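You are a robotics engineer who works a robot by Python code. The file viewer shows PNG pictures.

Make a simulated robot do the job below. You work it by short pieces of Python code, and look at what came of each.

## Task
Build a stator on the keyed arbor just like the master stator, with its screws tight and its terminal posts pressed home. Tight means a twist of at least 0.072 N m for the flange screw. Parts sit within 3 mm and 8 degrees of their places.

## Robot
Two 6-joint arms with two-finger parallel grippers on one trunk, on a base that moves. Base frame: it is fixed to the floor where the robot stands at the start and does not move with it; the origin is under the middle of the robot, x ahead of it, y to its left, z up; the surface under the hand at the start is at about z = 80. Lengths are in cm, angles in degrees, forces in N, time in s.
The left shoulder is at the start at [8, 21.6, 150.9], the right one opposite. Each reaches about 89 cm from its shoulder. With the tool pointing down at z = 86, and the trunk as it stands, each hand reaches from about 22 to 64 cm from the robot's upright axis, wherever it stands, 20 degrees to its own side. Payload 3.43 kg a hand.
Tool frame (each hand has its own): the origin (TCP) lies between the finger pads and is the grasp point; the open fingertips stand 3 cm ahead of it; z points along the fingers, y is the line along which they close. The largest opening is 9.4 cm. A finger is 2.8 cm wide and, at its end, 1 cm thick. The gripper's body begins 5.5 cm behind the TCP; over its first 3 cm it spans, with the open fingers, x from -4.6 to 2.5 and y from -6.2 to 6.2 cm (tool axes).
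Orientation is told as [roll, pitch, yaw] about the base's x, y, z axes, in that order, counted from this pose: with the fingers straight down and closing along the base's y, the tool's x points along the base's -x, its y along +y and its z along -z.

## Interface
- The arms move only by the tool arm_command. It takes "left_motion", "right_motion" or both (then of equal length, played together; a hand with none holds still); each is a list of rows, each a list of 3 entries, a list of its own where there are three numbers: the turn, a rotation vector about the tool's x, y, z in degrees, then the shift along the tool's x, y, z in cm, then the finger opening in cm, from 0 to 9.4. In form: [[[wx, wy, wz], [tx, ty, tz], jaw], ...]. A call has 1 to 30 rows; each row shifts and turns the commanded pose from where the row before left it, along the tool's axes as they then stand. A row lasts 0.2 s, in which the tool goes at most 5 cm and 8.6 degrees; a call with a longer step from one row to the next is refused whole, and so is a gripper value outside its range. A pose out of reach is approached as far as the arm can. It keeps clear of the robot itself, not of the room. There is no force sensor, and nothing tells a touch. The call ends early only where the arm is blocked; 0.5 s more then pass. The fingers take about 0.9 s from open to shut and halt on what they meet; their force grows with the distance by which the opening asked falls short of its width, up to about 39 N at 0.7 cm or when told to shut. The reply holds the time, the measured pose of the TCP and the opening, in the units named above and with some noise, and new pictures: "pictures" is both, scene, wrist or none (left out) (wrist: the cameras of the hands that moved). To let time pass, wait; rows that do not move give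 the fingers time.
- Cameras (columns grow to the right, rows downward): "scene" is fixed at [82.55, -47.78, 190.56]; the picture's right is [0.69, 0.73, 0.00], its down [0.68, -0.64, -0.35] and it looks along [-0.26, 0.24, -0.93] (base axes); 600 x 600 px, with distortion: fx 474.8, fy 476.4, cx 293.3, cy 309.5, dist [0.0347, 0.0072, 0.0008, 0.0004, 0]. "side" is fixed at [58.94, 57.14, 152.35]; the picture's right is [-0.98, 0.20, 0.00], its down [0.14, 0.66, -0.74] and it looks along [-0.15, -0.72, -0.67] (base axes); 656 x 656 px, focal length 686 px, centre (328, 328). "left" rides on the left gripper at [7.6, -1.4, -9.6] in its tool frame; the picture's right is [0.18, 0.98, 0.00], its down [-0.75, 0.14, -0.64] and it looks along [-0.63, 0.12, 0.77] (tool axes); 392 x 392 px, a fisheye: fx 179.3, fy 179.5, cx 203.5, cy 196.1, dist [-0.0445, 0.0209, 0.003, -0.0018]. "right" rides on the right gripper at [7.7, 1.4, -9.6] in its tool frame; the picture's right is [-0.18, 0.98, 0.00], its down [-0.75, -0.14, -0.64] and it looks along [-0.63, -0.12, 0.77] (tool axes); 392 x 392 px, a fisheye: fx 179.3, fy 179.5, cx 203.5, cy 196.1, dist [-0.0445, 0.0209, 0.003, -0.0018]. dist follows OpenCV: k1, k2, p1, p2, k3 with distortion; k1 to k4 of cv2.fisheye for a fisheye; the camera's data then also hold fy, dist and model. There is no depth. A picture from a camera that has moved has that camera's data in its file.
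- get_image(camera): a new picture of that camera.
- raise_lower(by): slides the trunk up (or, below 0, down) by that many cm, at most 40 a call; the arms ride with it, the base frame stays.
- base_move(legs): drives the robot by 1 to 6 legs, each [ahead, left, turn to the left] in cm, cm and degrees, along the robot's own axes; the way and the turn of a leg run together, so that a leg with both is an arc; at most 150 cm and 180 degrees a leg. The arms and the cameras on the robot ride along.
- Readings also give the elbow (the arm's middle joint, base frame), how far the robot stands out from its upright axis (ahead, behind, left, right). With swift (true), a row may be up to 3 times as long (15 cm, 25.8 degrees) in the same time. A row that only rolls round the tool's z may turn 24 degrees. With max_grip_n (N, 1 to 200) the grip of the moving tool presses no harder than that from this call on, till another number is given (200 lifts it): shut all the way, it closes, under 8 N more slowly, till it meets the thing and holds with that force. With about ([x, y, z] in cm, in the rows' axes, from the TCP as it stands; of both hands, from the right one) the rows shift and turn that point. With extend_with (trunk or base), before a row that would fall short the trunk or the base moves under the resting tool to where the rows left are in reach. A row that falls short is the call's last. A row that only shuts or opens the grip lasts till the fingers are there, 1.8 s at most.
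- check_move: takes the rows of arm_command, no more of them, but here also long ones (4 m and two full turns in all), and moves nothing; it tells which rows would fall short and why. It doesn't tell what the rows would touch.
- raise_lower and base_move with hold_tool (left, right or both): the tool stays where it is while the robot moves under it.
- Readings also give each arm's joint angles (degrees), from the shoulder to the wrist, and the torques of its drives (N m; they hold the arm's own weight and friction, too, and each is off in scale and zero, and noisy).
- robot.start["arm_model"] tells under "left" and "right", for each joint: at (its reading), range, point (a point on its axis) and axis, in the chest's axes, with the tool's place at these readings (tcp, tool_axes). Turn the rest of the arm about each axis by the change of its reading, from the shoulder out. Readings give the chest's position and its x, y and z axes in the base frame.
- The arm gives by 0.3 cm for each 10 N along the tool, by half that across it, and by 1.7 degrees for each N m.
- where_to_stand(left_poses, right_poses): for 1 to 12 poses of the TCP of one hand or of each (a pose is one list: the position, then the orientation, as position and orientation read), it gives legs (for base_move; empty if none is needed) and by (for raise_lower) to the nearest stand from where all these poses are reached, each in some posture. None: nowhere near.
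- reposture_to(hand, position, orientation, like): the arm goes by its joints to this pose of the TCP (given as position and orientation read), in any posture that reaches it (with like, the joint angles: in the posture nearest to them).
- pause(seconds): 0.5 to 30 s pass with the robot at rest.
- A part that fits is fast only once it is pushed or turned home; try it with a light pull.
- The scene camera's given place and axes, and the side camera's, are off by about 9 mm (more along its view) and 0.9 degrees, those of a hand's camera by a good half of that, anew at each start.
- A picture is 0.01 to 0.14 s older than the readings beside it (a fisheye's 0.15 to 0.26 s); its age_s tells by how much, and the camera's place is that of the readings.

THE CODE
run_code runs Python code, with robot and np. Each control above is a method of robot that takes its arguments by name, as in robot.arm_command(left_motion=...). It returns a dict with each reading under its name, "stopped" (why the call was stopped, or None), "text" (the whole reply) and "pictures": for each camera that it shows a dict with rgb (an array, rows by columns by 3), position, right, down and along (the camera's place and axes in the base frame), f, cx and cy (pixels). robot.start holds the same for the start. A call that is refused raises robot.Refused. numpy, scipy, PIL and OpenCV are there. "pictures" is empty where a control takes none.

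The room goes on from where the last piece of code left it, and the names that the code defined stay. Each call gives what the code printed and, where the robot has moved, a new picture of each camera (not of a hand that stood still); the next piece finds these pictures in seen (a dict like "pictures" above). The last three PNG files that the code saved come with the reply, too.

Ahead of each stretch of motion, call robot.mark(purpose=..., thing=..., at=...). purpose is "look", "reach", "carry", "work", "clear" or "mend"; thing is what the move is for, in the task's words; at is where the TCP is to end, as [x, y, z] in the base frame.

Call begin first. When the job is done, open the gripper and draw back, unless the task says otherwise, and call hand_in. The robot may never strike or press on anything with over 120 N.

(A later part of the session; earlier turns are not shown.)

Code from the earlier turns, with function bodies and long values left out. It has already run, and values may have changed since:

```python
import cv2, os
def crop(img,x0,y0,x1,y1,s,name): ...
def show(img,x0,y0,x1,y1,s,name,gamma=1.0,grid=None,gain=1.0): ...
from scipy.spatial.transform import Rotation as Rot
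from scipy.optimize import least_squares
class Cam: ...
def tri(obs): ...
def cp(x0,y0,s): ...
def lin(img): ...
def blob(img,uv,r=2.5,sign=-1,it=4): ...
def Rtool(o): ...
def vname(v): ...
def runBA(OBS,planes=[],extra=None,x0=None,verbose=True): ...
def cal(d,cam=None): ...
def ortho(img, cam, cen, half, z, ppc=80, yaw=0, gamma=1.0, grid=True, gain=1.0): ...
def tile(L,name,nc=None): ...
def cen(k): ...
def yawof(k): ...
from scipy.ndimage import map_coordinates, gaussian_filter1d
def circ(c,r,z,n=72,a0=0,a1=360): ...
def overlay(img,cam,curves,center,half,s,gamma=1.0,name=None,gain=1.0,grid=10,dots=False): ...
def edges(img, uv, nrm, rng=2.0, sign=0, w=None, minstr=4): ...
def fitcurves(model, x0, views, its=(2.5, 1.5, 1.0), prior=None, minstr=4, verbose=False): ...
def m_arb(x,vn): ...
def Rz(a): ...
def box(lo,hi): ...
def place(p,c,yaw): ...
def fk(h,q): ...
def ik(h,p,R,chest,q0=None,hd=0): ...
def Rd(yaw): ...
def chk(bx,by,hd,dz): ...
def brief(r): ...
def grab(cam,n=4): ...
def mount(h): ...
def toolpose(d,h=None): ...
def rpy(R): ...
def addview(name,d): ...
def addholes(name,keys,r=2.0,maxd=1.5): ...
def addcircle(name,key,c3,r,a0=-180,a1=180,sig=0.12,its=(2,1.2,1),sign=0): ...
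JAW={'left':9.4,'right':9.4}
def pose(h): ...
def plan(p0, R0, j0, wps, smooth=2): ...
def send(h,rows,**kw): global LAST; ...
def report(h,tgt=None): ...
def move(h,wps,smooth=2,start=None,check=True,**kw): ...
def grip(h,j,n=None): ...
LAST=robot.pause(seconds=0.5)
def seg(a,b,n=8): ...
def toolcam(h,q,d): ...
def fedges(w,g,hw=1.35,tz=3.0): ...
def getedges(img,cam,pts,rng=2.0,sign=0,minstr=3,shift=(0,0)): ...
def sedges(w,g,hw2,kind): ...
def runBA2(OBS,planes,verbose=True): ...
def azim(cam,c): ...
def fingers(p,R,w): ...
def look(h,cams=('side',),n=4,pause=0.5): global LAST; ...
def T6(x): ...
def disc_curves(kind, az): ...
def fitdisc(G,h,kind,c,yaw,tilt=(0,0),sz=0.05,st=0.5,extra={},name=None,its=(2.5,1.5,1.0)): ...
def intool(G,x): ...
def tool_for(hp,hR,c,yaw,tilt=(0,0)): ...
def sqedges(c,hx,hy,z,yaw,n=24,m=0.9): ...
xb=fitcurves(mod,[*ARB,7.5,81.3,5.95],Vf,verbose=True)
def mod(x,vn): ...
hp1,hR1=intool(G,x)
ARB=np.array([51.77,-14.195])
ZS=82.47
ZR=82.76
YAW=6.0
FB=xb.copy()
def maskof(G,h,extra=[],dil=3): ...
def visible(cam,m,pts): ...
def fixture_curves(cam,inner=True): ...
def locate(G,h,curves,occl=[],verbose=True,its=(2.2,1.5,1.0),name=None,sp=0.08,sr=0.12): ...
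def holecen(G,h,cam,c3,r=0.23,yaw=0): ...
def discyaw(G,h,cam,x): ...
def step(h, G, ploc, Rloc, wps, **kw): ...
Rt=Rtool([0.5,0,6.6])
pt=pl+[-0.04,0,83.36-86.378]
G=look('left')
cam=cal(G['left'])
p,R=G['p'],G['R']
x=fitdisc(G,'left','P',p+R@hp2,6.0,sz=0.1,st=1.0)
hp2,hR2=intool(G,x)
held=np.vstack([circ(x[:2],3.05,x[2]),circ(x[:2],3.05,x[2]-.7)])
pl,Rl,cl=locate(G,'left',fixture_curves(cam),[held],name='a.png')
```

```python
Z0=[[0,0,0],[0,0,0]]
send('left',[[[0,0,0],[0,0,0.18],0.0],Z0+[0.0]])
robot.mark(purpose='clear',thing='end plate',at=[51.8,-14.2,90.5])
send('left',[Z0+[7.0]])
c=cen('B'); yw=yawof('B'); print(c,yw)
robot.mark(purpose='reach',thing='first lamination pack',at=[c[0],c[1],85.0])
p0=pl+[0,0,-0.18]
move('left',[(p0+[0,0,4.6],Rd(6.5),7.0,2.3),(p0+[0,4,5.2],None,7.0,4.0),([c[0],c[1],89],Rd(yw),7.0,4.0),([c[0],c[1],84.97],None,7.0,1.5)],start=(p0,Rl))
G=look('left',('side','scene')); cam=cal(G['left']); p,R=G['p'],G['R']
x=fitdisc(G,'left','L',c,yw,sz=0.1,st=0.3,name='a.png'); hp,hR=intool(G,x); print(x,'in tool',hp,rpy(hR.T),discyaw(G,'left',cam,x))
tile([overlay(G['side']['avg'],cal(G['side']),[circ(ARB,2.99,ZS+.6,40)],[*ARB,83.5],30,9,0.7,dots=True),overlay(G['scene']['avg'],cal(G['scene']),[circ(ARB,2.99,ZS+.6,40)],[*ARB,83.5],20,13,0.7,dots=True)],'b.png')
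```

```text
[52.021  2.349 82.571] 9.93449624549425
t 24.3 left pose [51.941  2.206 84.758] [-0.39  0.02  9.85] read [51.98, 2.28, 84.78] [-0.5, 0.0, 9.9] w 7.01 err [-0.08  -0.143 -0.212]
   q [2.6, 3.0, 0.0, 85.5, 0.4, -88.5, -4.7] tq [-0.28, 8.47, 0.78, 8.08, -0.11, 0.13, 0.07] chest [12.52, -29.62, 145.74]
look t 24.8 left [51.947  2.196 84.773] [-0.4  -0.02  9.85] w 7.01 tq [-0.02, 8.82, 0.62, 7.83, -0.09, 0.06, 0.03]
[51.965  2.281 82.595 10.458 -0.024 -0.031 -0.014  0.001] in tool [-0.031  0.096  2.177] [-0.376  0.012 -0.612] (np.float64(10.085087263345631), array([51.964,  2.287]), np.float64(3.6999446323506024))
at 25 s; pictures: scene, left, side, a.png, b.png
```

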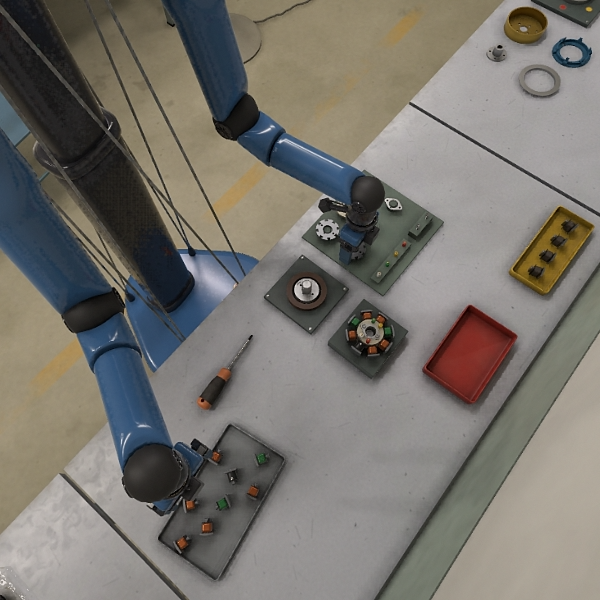

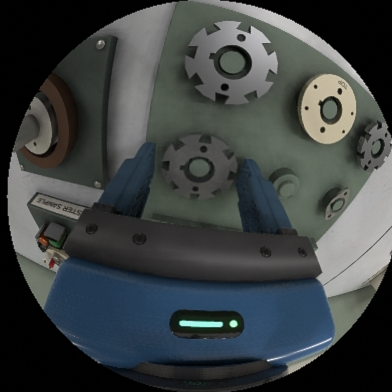

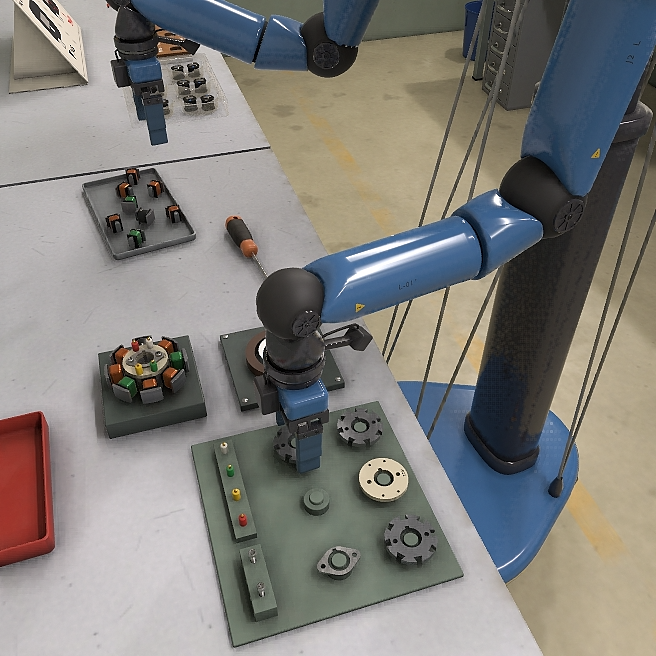

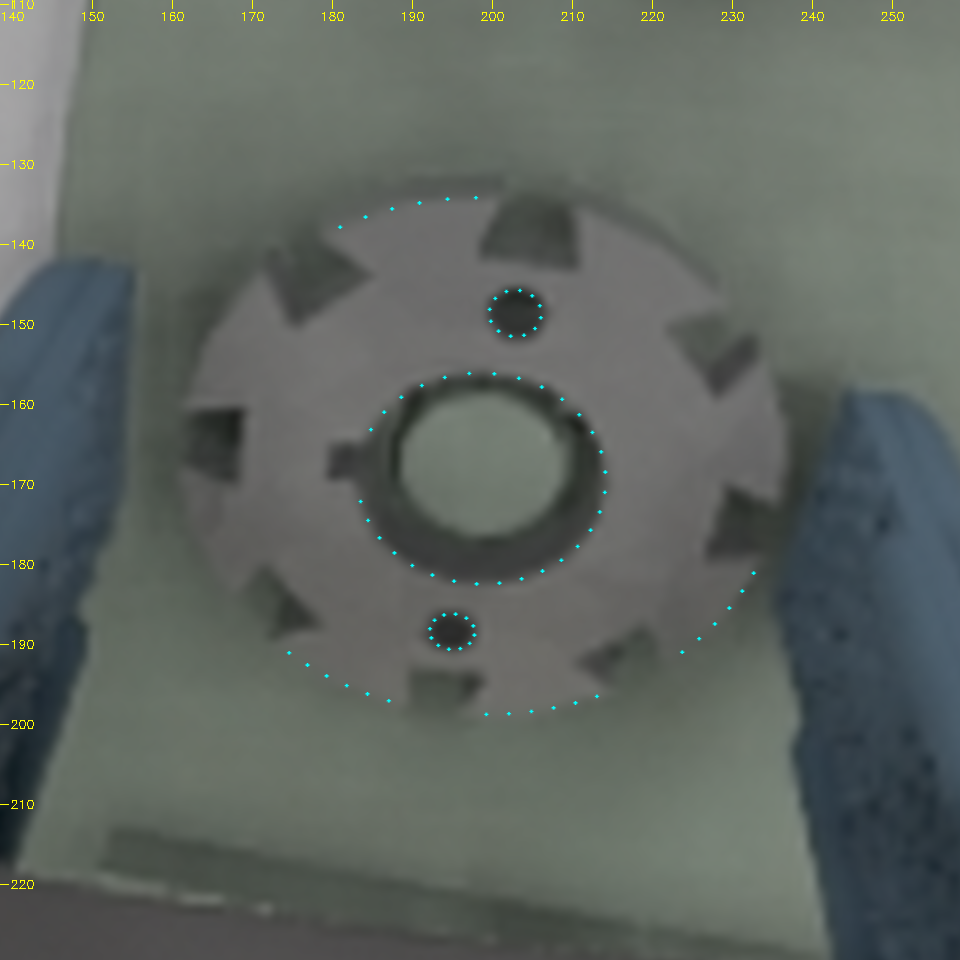

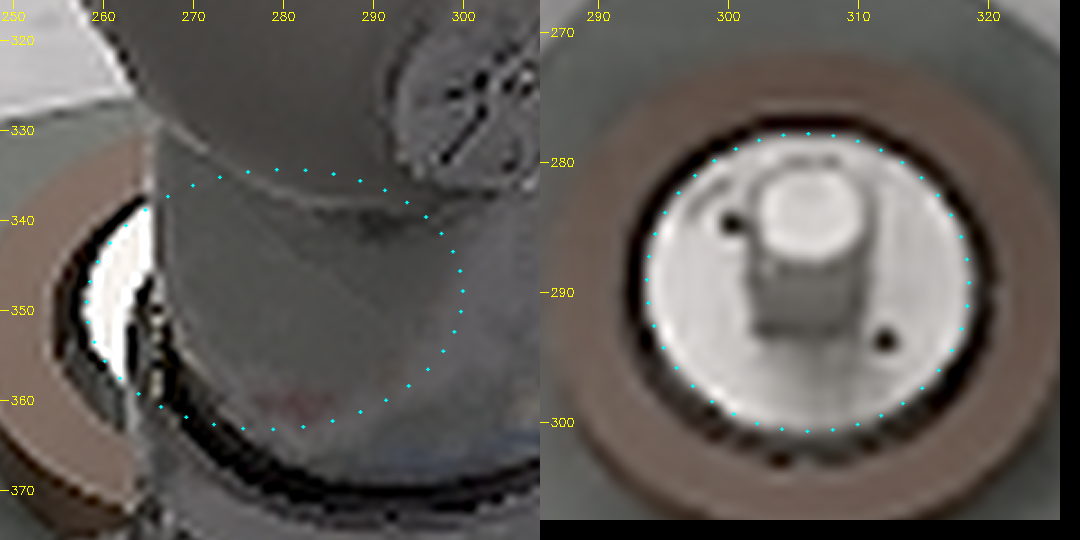

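```python
CMD={}
def send(h,rows,**kw):
    global LAST
    for i in range(0,len(rows),30):
        r=robot.arm_command(**{h+'_motion':rows[i:i+30]},**kw); LAST=r
        if r['stopped']: print('STOPPED',r['stopped'],r['text']); raise RuntimeError('stopped')
    JAW[h]=rows[-1][2]
    if h in CMD:
        p,R=CMD[h]
        for w,t,j in rows: p=p+R@np.array(t,float); R=R@Rot.from_rotvec(np.radians(w)).as_matrix()
        CMD[h]=(p,R)
    return r
def cmderr(h,p,R): print('   actual-cmd',(p-CMD[h][0]).round(3),np.degrees(Rot.from_matrix(R@CMD[h][1].T).as_rotvec()).round(2))
def held_disc(G,kind,hp,yaw,sz=0.08,name=None):
    cam=cal(G['left']); x=fitdisc(G,'left',kind,G['p']+G['R']@hp,yaw,sz=sz,st=1.0,name=name); y,m,dd=discyaw(G,'left',cam,x)
    if abs(dd-3.7)<0.06: x[3]=y
    hp,hR=intool(G,x); print('held',hp,rpy(hR.T).round(2),'holes',round(dd,3),(m-x[:2]).round(3)); return x,hp,hR
def over_arbor(G,kind,hp,name=None,extra=[]):
    x,hp,hR=held_disc(G,kind,hp,YAW); held=np.vstack([circ(x[:2],3.05,x[2]),circ(x[:2],3.05,x[2]-.75)])
    pl,Rl,cl=locate(G,'left',fixture_curves(cal(G['left']),False),[held]+extra,name=name); cmderr('left',pl,Rl)
    print('disc now',pl+Rl@hp,'off',(pl+Rl@hp)[:2]-ARB,Rot.from_matrix(Rl@hR).as_euler('xyz',degrees=True).round(2)); return hp,hR,pl,Rl,cl
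def fixture_curves(cam,inner=True):
    az=azim(cam,ARB); C=[]
    for e,nv in zip(sqedges(FB[:2],FB[2],FB[2],FB[3],FB[4]),[(-1,0),(0,1),(1,0),(0,-1)]):
        n=Rz(YAW)[:2,:2]@np.array(nv); d=(cam.pos[:2]-FB[:2])@n-FB[2]
        C.append(e if d<0 else e-[0,0,1.15] if d>2.5 else e) if (d<1.0 or d>2.5) else None
    d=np.linalg.norm(cam.pos[:2]-ARB); a=np.degrees(np.arccos(min(1,4.88/d)))+12 if d>4.6 else 0
    C.append(circ(ARB,4.88,ZR,60,az+a,az+360-a-.01)); C.append(circ(ARB,3.53,ZR,40,az-60,az+60))
    return C
pl=c-G['R']@hp; Rl=G['R']; CMD['left']=(pl.copy(),Rl.copy())
grip('left',0.0,15)
def carry_disc(pl,Rl,hp,yaw_in_tool,ztop,thing):
    Rt=Rd(YAW-yaw_in_tool); pt=np.array([*ARB,ztop])-Rt@hp; d=pl[:2]-pt[:2]; d=np.r_[d/np.linalg.norm(d),0]
    robot.mark(purpose='carry',thing=thing,at=pt.tolist())
    move('left',[(pl+[0,0,1.6],None,0,1.0),(np.r_[(pl-3*d)[:2],pt[2]+0.7],None,0,3.0),(pt+4*d+[0,0,0.9],Rt,0,4.0),(pt,Rt,0,2.0)],start=(pl,Rl))
hp=np.array([hp[0],0,hp[2]])
carry_disc(pl,Rl,hp,0.1,87.4,'first lamination pack')
G=look('left'); hp,hR,pl,Rl,cl=over_arbor(G,'L',hp,'a.png')
```

```text
t 26.0 left pose [51.902  2.227 84.845] [-0.37  0.05  9.91] read [52.02, 2.27, 84.83] [-0.3, 0.1, 9.9] w 5.91 
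   q [2.5, 3.1, 0.0, 85.5, 0.3, -88.6, -4.6] tq [-0.11, 8.88, 0.72, 7.99, -0.11, 0.17, 0.04] chest [12.5, -29.63, 145.74]
t 28.7 left pose [ 51.73  -14.189  89.581] [0.3  0.13 6.05] read [51.67, -14.24, 89.49] [0.4, 0.0, 6.0] w 5.88 err [-0.009  0.009  0.004]
   q [-23.7, 1.6, 0.0, 95.8, -0.3, -97.5, 17.7] tq [0.44, 9.23, 0.89, 8.12, 0.01, 0.09, -0.01] chest [12.53, -29.63, 145.74]
look t 29.2 left [ 51.741 -14.143  89.591] [0.26 0.12 6.08] w 5.88 tq [0.08, 8.68, 0.84, 8.3, -0.11, 0.07, 0.02]
held [ 0.047 -0.015  2.132] [0.04 0.05 0.07] holes 3.689 [ 0.008 -0.004]
locate [ 0.043 -0.027  0.024  0.272 -0.29  -0.01 ] n 111 med 0.09
   actual-cmd [0.045 0.028 0.038] [ 0.52 -0.15  0.17]
disc now [ 51.744 -14.171  87.483] off [-0.026  0.024] [ 0.46 -0.24  6.  ]
at 29 s; pictures: scene, left, side, a.png
```

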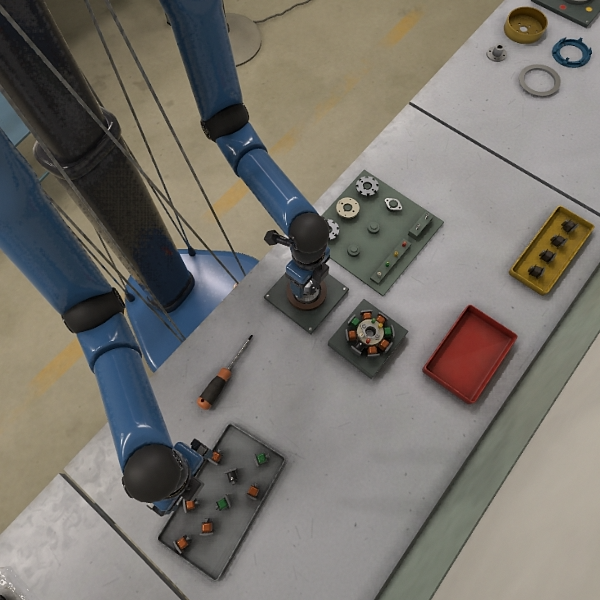

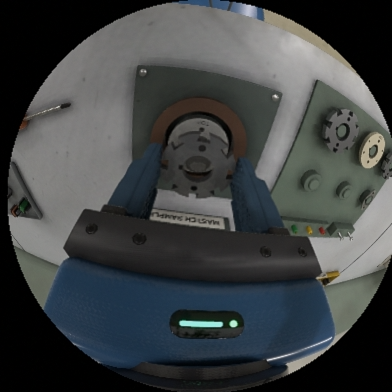

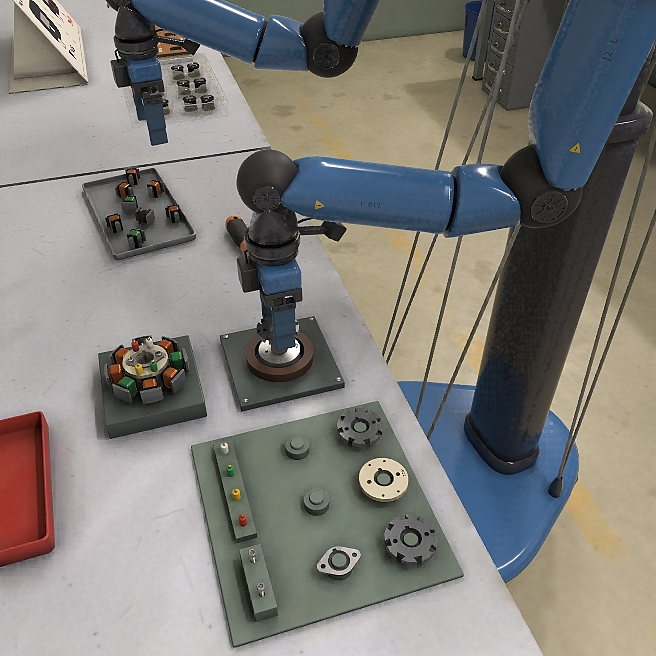

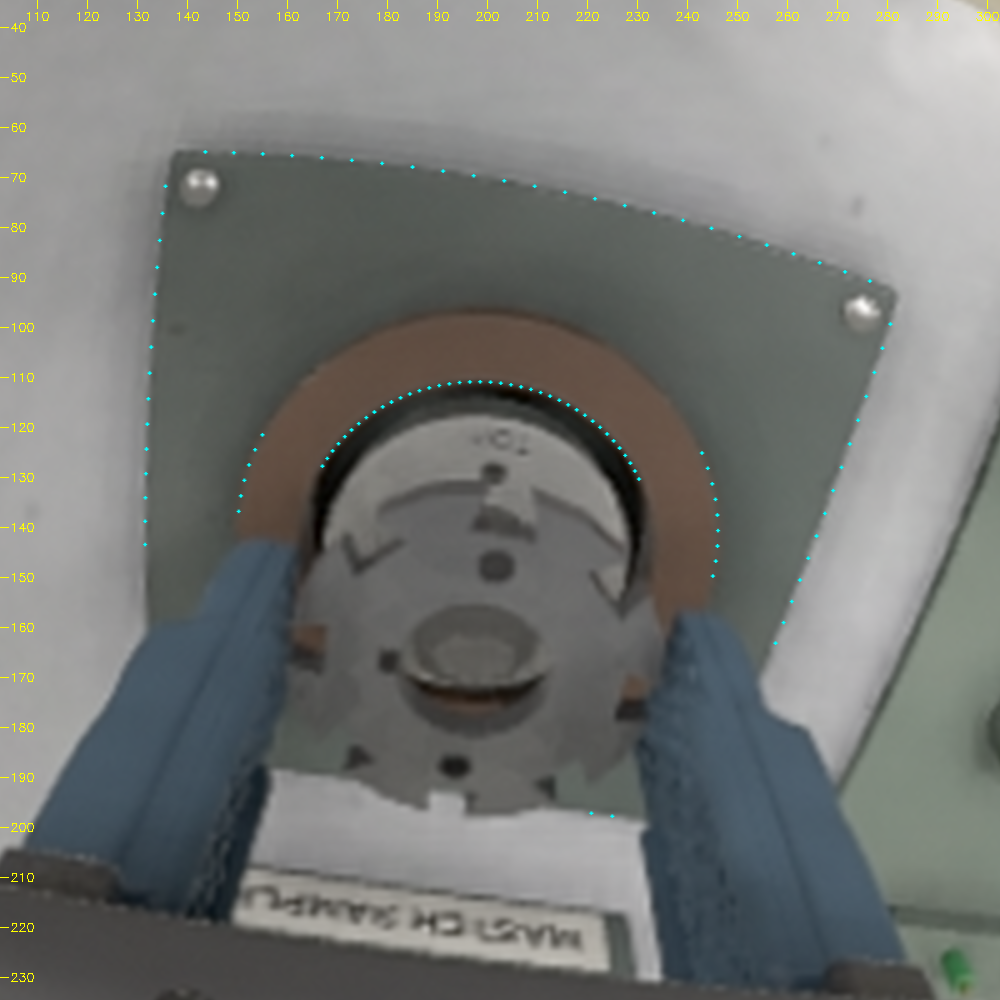

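```python
def lower_disc(hp,hR,pl,Rl,ztop,bias=(0,0)):
    yaw=Rot.from_matrix(Rl@hR).as_euler('xyz',degrees=True)[2]; e=rpy(Rl)
    Rt=Rtool([e[0]*0.6,e[1]*0.6,e[2]+YAW-yaw]); pt=np.array([ARB[0]+bias[0],ARB[1]+bias[1],ztop])-Rt@hp; th=(pl+Rl@hp)[2]-0.45-ztop
    return move('left',[(pt+[0,0,th],Rt,0,0.25),(pt+[0,0,max(th-1.2,0.05)],Rt,0,0.4),(pt,Rt,0,0.7)],start=(pl,Rl))
def seated(G,kind,hp,name='a.png'):
    cam=cal(G['left']); c=G['p']+G['R']@hp
    held=np.vstack([circ(c[:2],3.05,c[2]),circ(c[:2],3.05,83.0),circ(ARB,1.2,86.3)])
    pl,Rl,cl=locate(G,'left',fixture_curves(cam,False),[held]); cmderr('left',pl,Rl); c=pl+Rl@hp
    hc=holecen(G,'left',cl,place([-1.85,0,0],c,YAW)); d=c[:2]-hc
    print('disc',c,'off',c[:2]-ARB,'near hole off',Rz(-YAW)[:2,:2]@(hc-ARB)+[1.85,0],'tool yaw',rpy(Rl)[2])
    tile([ortho(G['left']['avg'],cl,ARB,3.6,c[2],120,YAW,0.7)],name); return pl,Rl,cl
lower_disc(hp,hR,pl,Rl,83.80)
G=look('left'); pl,Rl,cl=seated(G,'L',hp)
```

```text
t 31.5 left pose [ 51.747 -14.241  86.039] [-0.07 -0.23  6.01] read [51.69, -14.14, 86.02] [-0.1, -0.3, 6.0] w 5.88 err [-0.066 -0.054  0.107]
   q [-23.5, 1.6, 0.0, 89.3, 0.0, -90.6, 17.5] tq [0.01, 8.75, 0.73, 6.76, 0.02, 0.6, 0.01] chest [12.46, -29.64, 145.75]
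look t 32.0 left [ 51.738 -14.243  86.039] [-0.08 -0.23  6.01] w 5.88 tq [0.08, 8.44, 0.71, 7.28, -0.06, 0.46, 0.04]
locate [ 0.071  0.056  0.004  0.127 -0.078 -0.015] n 128 med 0.25
   actual-cmd [0.051 0.061 0.148] [ 0.27 -0.38  0.09]
disc [ 51.775 -14.204  83.911] off [ 0.005 -0.009] near hole off [0.054 0.003] tool yaw 5.991404273855528
at 32 s; pictures: scene, left, side, a.png
```

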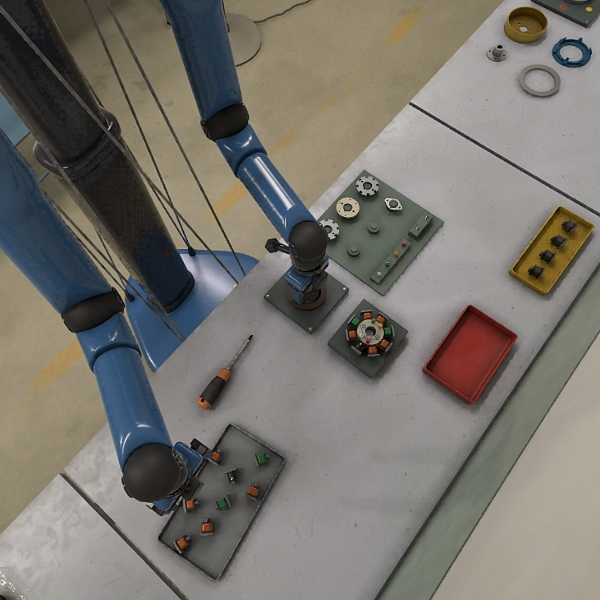

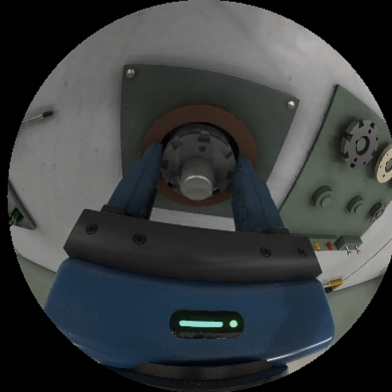

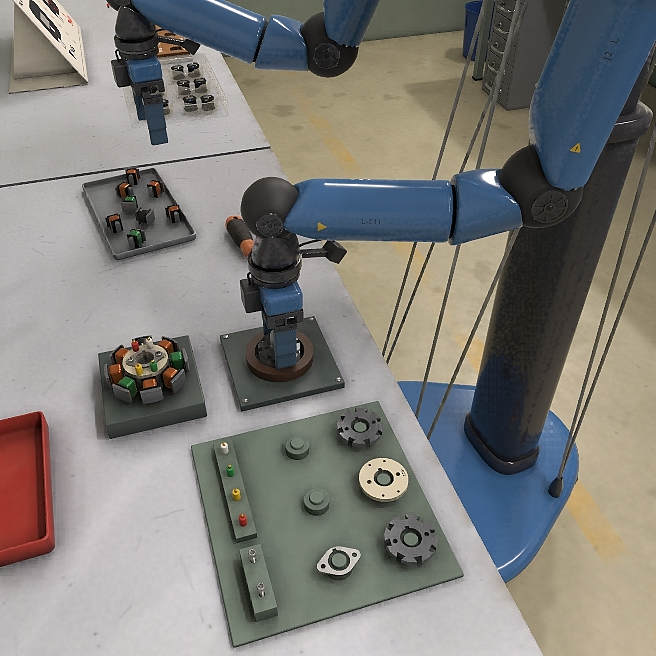

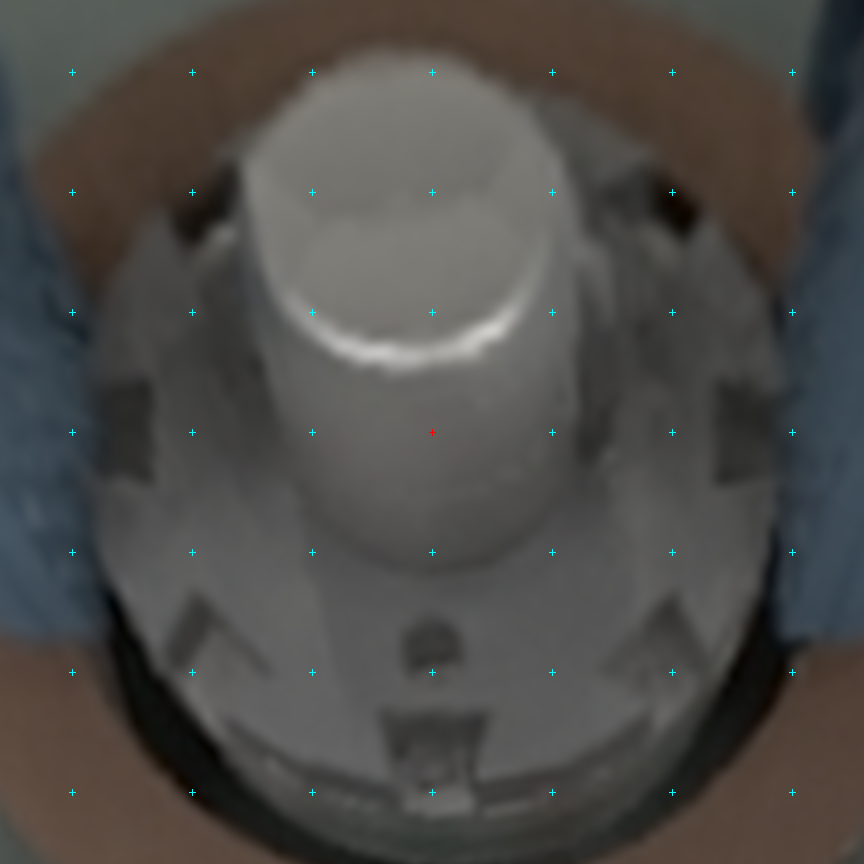

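```python
def release_goto(thing0,thing,c,yw,zt,jaw=7.0,rise=90.6):
    robot.mark(purpose='clear',thing=thing0,at=[*ARB,rise])
    send('left',[Z0+[jaw if jaw>6.5 else 7.0]])
    p0,R0=CMD['left']; robot.mark(purpose='reach',thing=thing,at=[c[0],c[1],zt]); d=c[:2]-p0[:2]; d=np.r_[d/np.linalg.norm(d),0]
    move('left',[(np.r_[p0[:2],rise],Rd(6.0),None,2.3),(np.r_[(p0+4*d)[:2],rise+.6],None,None,4.0),([c[0],c[1],89],Rd(yw),jaw,4.0),([c[0],c[1],zt],None,jaw,1.5)],start=(p0,R0))
c=cen('A'); yw=yawof('A')
release_goto('first lamination pack','second lamination pack',c,yw,85.1)
G=look('left',('side','scene')); cam=cal(G['left']); p,R=G['p'],G['R']
x=fitdisc(G,'left','L',c,yw,sz=0.1,st=0.3,name='a.png'); hp,hR=intool(G,x); print(x,'in tool',hp,rpy(hR.T),discyaw(G,'left',cam,x))
pl=c-G['R']@hp; Rl=G['R']; cmderr('left',pl,Rl)
def lamtop(z,yaw=None,c=None):
    yaw=YAW if yaw is None else yaw; c=ARB if c is None else c; pts=[]
    for a in range(0,360,45):
        pts+=list(place([[2.98,-.31,z],[2.36,-.46,z],[2.36,.46,z],[2.98,.31,z]],c,yaw+a))+list(circ(c,3.0,z,5,yaw+a+10,yaw+a+35))
    return np.array(pts+[pts[0]])
tile([overlay(G['side']['avg'],cal(G['side']),[lamtop(83.77)],[*ARB,83.5],30,9,0.7),overlay(G['scene']['avg'],cal(G['scene']),[lamtop(83.77)],[*ARB,83.5],20,13,0.7)],'b.png')
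```

```text
t 36.2 left pose [43.67   1.441 85.204] [0.23 0.01 6.05] read [43.51, 1.54, 85.06] [0.3, 0.1, 6.0] w 6.97 err [ 0.064 -0.023  0.104]
   q [4.7, -10.1, 0.0, 99.9, -0.3, -89.7, -10.7] tq [0.01, 5.09, 0.74, 7.66, -0.12, 0.14, 0.03] chest [12.51, -29.62, 145.74]
look t 36.7 left [43.661  1.432 85.205] [0.23 0.   6.05] w 6.97 tq [0.05, 4.94, 0.74, 8.02, -0.11, 0.11, 0.02]
[43.523  1.408 82.662  6.186 -0.062  0.023 -0.007  0.005] in tool [ 0.14  -0.019  2.543] [ 0.296 -0.019 -0.133] (np.float64(5.9605361311266805), array([43.519,  1.413]), np.float64(3.7117080321090206))
   actual-cmd [0.138 0.024 0.017] [ 0.23  0.03 -0.01]
at 37 s; pictures: scene, left, side, a.png, b.png
```

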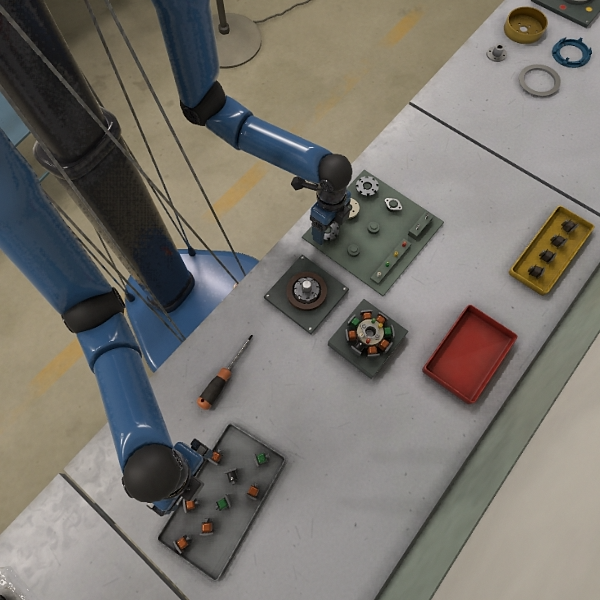

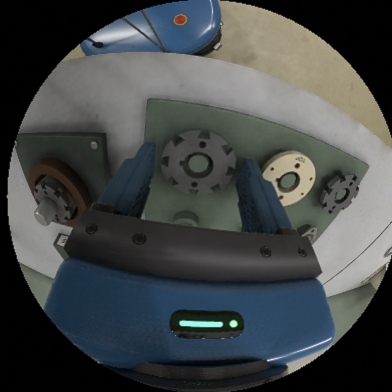

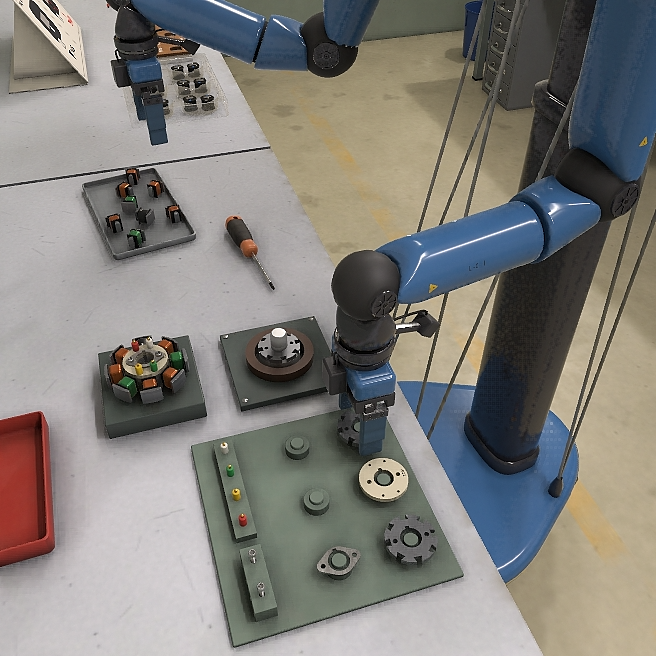

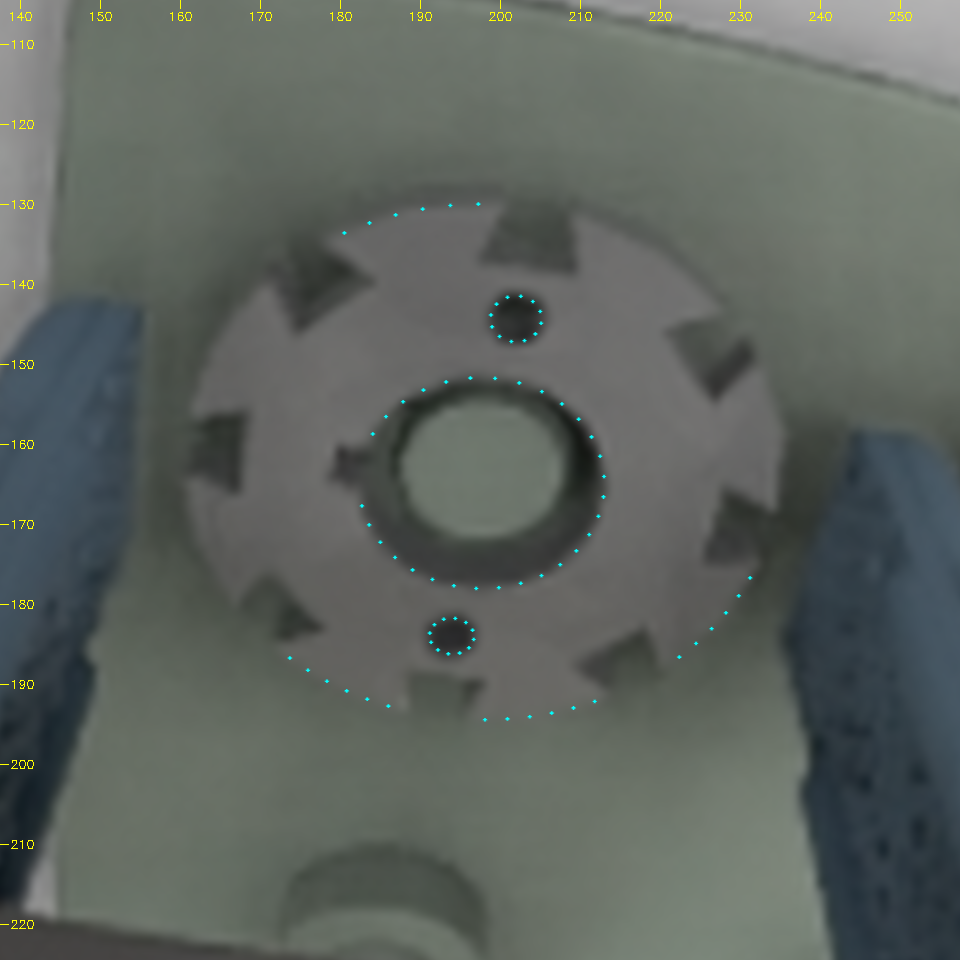

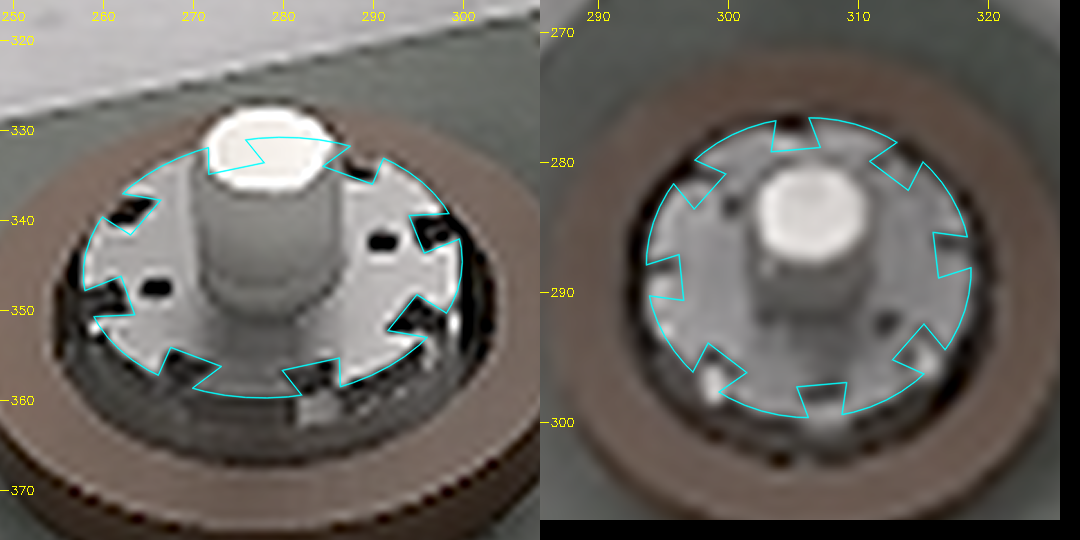

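```python
CMD['left']=(CMD['left'][0]+[0.07,0.03,0.03],Rot.from_rotvec(np.radians([.2,-.05,0])).as_matrix()@CMD['left'][1])
grip('left',0.0,15)
hp=np.array([hp[0],0,hp[2]])
carry_disc(*CMD['left'],hp,0.0,87.35,'second lamination pack')
G=look('left'); hp,hR,pl,Rl,cl=over_arbor(G,'L',hp,'a.png')
```

```text
t 37.9 left pose [43.691  1.445 85.208] [0.26 0.06 6.06] read [43.53, 1.55, 85.06] [0.3, 0.1, 6.1] w 5.87 
   q [4.7, -10.0, 0.0, 99.8, -0.3, -89.7, -10.6] tq [-0.15, 5.34, 0.81, 7.85, 0.02, 0.07, 0.02] chest [12.5, -29.62, 145.74]
t 40.7 left pose [ 51.868 -14.146  89.746] [-0.14  0.16  6.19] read [51.74, -14.1, 89.82] [-0.1, 0.1, 6.2] w 5.87 err [-0.042  0.034 -0.148]
   q [-23.3, 1.7, 0.0, 96.1, 0.1, -97.9, 17.3] tq [0.38, 9.1, 0.86, 8.15, 0.02, 0.07, 0.0] chest [12.51, -29.62, 145.74]
look t 41.2 left [ 51.868 -14.126  89.746] [-0.15  0.15  6.2 ] w 5.87 tq [0.1, 8.6, 0.75, 8.34, -0.08, 0.07, 0.02]
held [ 0.18  -0.019  2.56 ] [0.14 0.57 0.23] holes 3.687 [ 0.013 -0.003]
locate [ 0.059  0.016  0.123  0.269 -0.106 -0.051] n 114 med 0.12
   actual-cmd [ 0.018  0.07  -0.024] [0.1  0.03 0.15]
disc now [ 51.749 -14.143  87.309] off [-0.021  0.052] [-0.03 -0.55  5.92]
at 41 s; pictures: scene, left, side, a.png
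```

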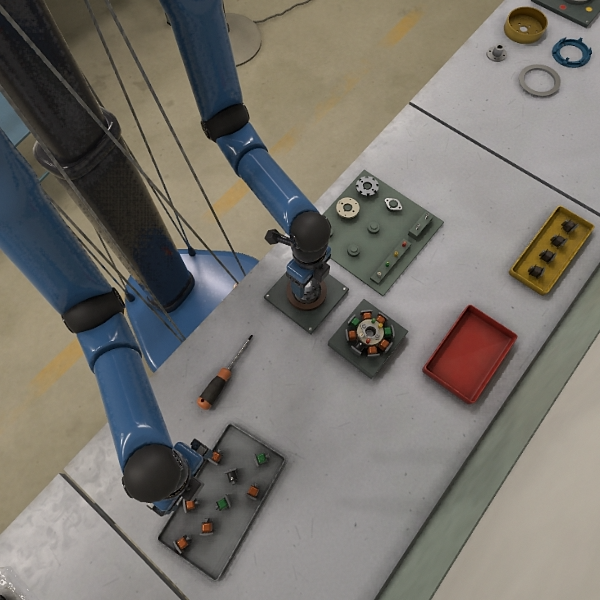

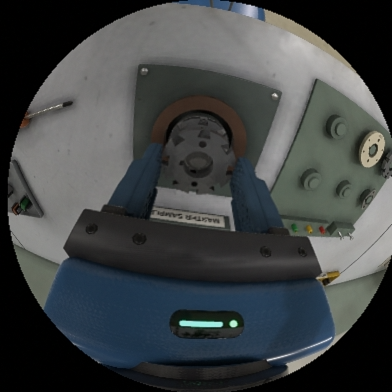

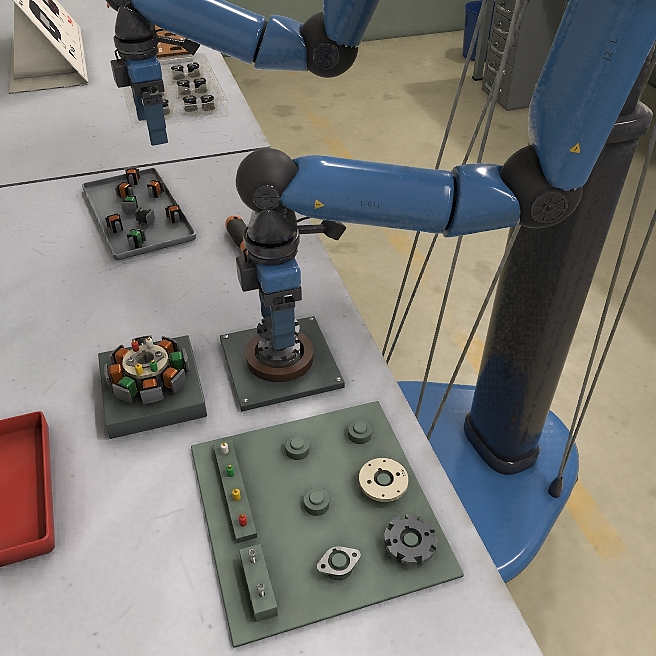

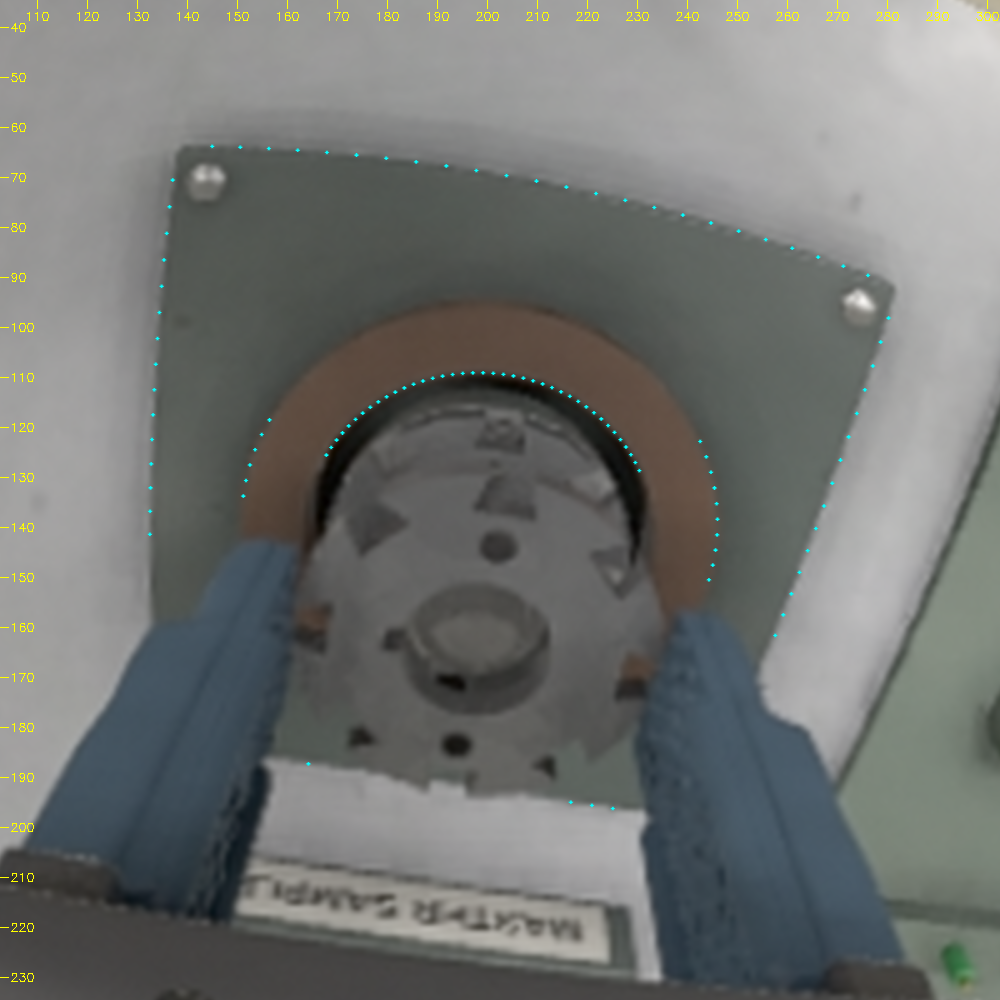

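```python
lower_disc(hp,hR,pl,Rl,84.48)
G=look('left'); pl,Rl,cl=seated(G,'L',hp)
```

```text
t 43.2 left pose [ 51.74  -14.235  87.106] [-0.09  0.09  6.12] read [51.71, -14.34, 87.04] [-0.1, 0.1, 6.2] w 5.87 err [-0.207 -0.075  0.066]
   q [-23.4, 1.8, 0.0, 91.0, 0.1, -92.9, 17.4] tq [-0.23, 9.42, 0.73, 8.36, -0.11, 0.06, 0.05] chest [12.52, -29.63, 145.74]
look t 43.7 left [ 51.74  -14.236  87.115] [-0.09  0.09  6.11] w 5.87 tq [-0.14, 9.04, 0.8, 8.19, -0.03, 0.13, 0.02]
locate [ 0.137 -0.101  0.03   1.047 -0.025  0.004] n 72 med 0.14
   actual-cmd [-0.054 -0.102  0.081] [0.99 0.07 0.04]
disc [ 51.698 -14.333  84.585] off [-0.072 -0.138] near hole off [-0.082 -0.132] tool yaw 6.118655575872952
at 44 s; pictures: scene, left, side, a.png
```

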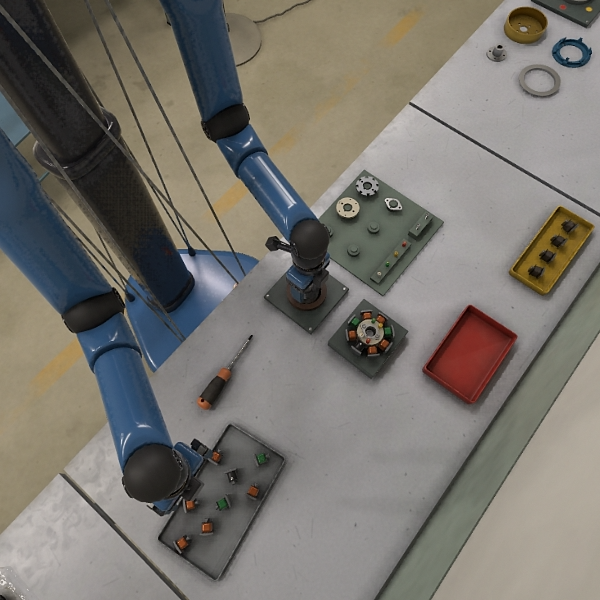

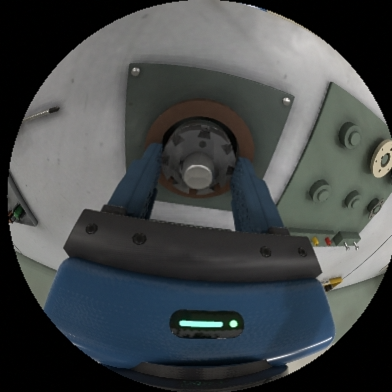

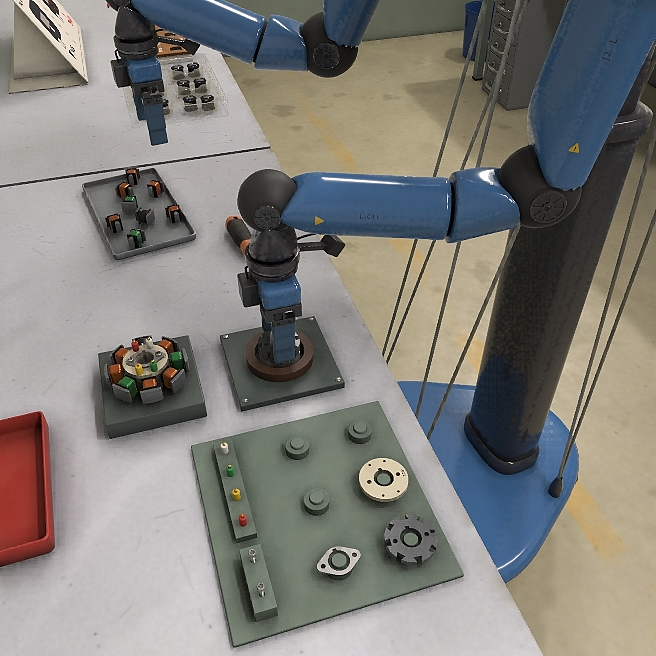

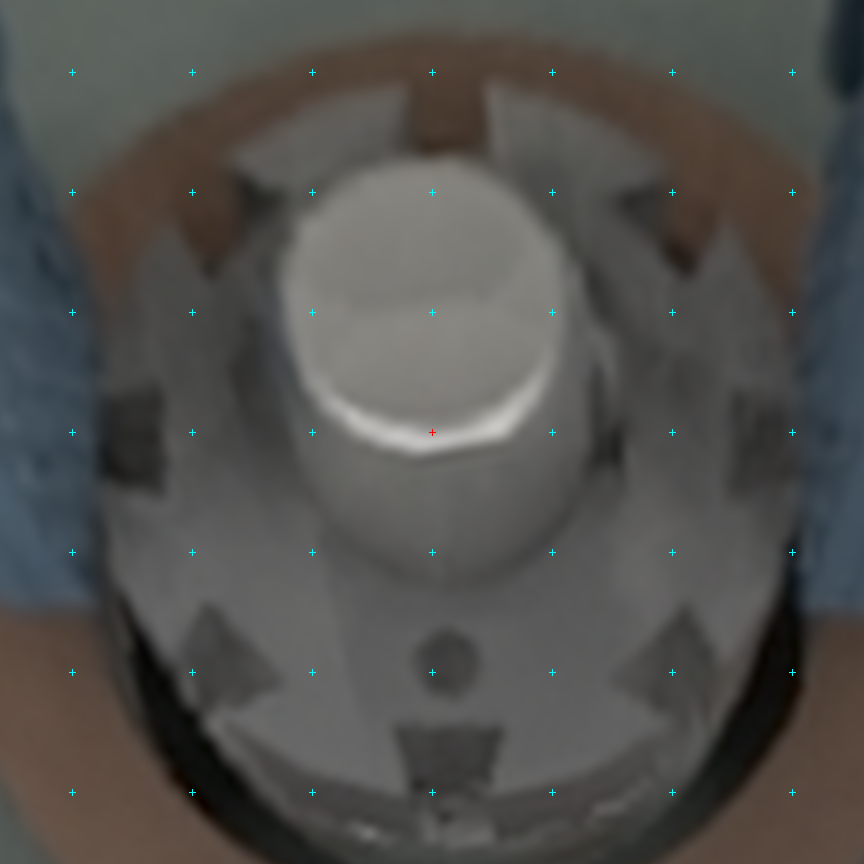

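```python
def locate(G,h,curves,occl=[],verbose=True,name=None,sp=0.08,sr=0.12,center=(203,135)):
    cam0=cal(G[h]); m=maskof(G,h,occl); img=G[h]['avg']; p0,R0=toolpose(G[h]); x0=np.zeros(6)
    if h in CMD:
        dp=CMD[h][0]-p0; dr=np.degrees(Rot.from_matrix(CMD[h][1]@R0.T).as_rotvec())
        if np.abs(dp).max()<0.45 and np.abs(dr).max()<1: x0=np.r_[dp*0.5,dr*0.25]
    def camx(x):
        Q=Rot.from_rotvec(np.radians(x[3:])).as_matrix(); return Cam(G[h],p0+x[:3]+Q@(cam0.pos-p0),Q@cam0.R)
    gm=np.sqrt(sum(cv2.Sobel(img[...,k],cv2.CV_32F,1,0)**2+cv2.Sobel(img[...,k],cv2.CV_32F,0,1)**2 for k in range(3))); gm=np.sqrt(cv2.GaussianBlur(gm,(0,0),0.6))
    allp=np.concatenate([cv[visible(cam0,m,cv)] for cv in curves]); g=np.arange(-.24,.25,.06); best=(-1,None)
    for a in g:
        for b in g:
            for c_ in g[::2]:
                x=x0+[a,b,c_,0,0,0]; uv=camx(x).proj(allp); s=map_coordinates(gm,[uv[:,1],uv[:,0]],order=1).mean()
                if s>best[0]: best=(s,x)
    x=best[1]
    for rng in (1.5,1.2,1.0):
        T=[]
        for cv in curves:
            e,n,ok=getedges(img,camx(x),cv,rng,minstr=2.5); ok&=visible(cam0,m,cv); T.append((cv[ok],e[ok],n[ok]))
        Pp,E,N=[np.concatenate(t) for t in zip(*T)]
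        f=lambda x:np.r_[((camx(x).proj(Pp)-E)*N).sum(1)/2,(x-x0)[:3]/sp*.15,(x-x0)[3:]/sr*.15]
        res=least_squares(f,x,loss='soft_l1',f_scale=0.15); x=res.x
    if verbose: print('locate',x,'n',len(Pp),'of',len(allp),'med',(2*np.median(np.abs(res.fun[:-6]))).round(2))
    if name: overlay(img,camx(x),[(Pp,(0,255,255))],np.array(center),100,5,0.7,name,dots=True)
    Q=Rot.from_rotvec(np.radians(x[3:])).as_matrix()
    return p0+x[:3],Q@R0,camx(x)
pl,Rl,cl=seated(G,'L',hp)
```

```text
locate [ 0.25   0.061 -0.009  0.069  0.077 -0.041] n 100 of 100 med 0.26
   actual-cmd [0.059 0.06  0.042] [ 0.01  0.17 -0.01]
disc [ 51.806 -14.214  84.547] off [ 0.036 -0.019] near hole off [ 0.041 -0.024] tool yaw 6.074030636225254
at 44 s; pictures: a.png
```

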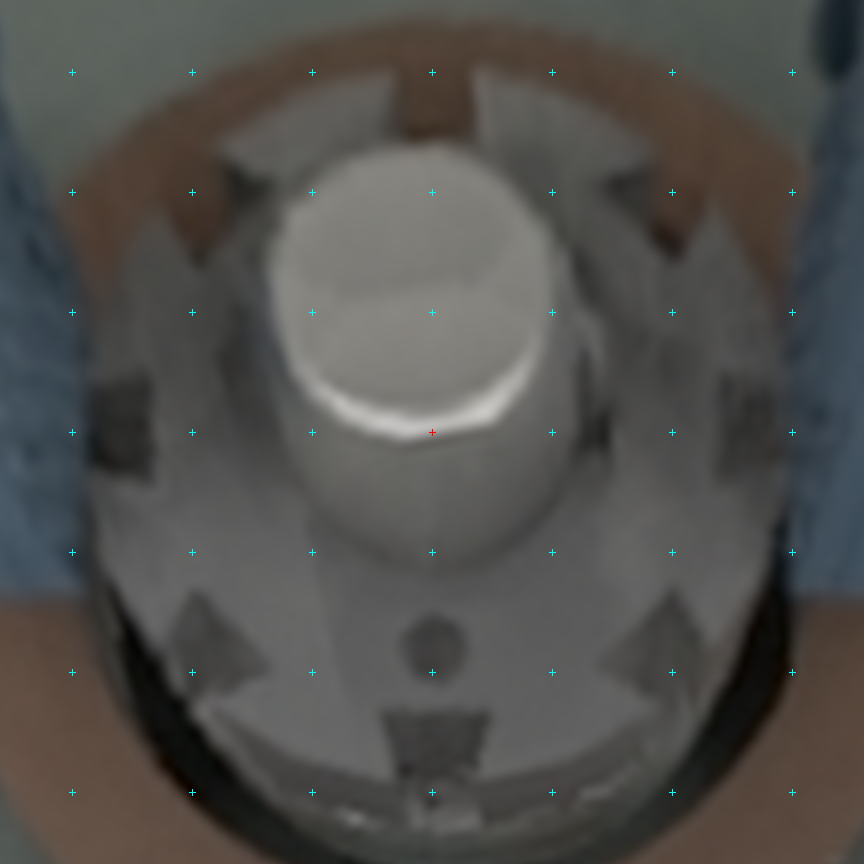

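```python
CMD['left']=(CMD['left'][0]+[0.02,0.04,0.02],CMD['left'][1])
c=cen('C'); yw=yawof('C')
release_goto('second lamination pack','third lamination pack',c,yw,85.05)
G=look('left',('side','scene')); cam=cal(G['left']); p,R=G['p'],G['R']
x=fitdisc(G,'left','L',c,yw,sz=0.15,st=0.3,name='a.png',its=(3,2,1.5,1)); hp,hR=intool(G,x); print(x,'in tool',hp,rpy(hR.T),discyaw(G,'left',cam,x))
pl=c-G['R']@hp; Rl=G['R']; cmderr('left',pl,Rl)
tile([overlay(G['side']['avg'],cal(G['side']),[lamtop(84.47)],[*ARB,83.8],30,9,0.7),overlay(G['scene']['avg'],cal(G['scene']),[lamtop(84.47)],[*ARB,83.8],20,13,0.7)],'b.png')
```

```text
t 48.2 left pose [41.726 18.24  84.902] [-0.15  0.11  2.42] read [41.79, 18.32, 84.97] [0.0, 0.1, 2.4] w 6.97 err [-0.087 -0.056 -0.148]
   q [32.2, 1.2, 0.0, 87.8, -0.1, -89.2, -41.9] tq [-0.11, 8.42, 0.84, 7.91, -0.1, 0.07, 0.06] chest [12.51, -29.6, 145.74]
look t 48.7 left [41.717 18.224 84.934] [-0.13  0.1   2.43] w 6.97 tq [0.06, 8.04, 0.57, 7.96, -0.11, 0.05, 0.02]
[41.674 18.312 82.628  2.66  -0.137  0.006 -0.018 -0.001] in tool [0.036 0.095 2.305] [ 0.003  0.09  -0.231] (np.float64(2.1703232711897007), array([41.681, 18.323]), np.float64(3.703846121698619))
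   actual-cmd [ 0.043 -0.088 -0.173] [-0.14  0.09  0.32]
at 49 s; pictures: scene, left, side, a.png, b.png
```

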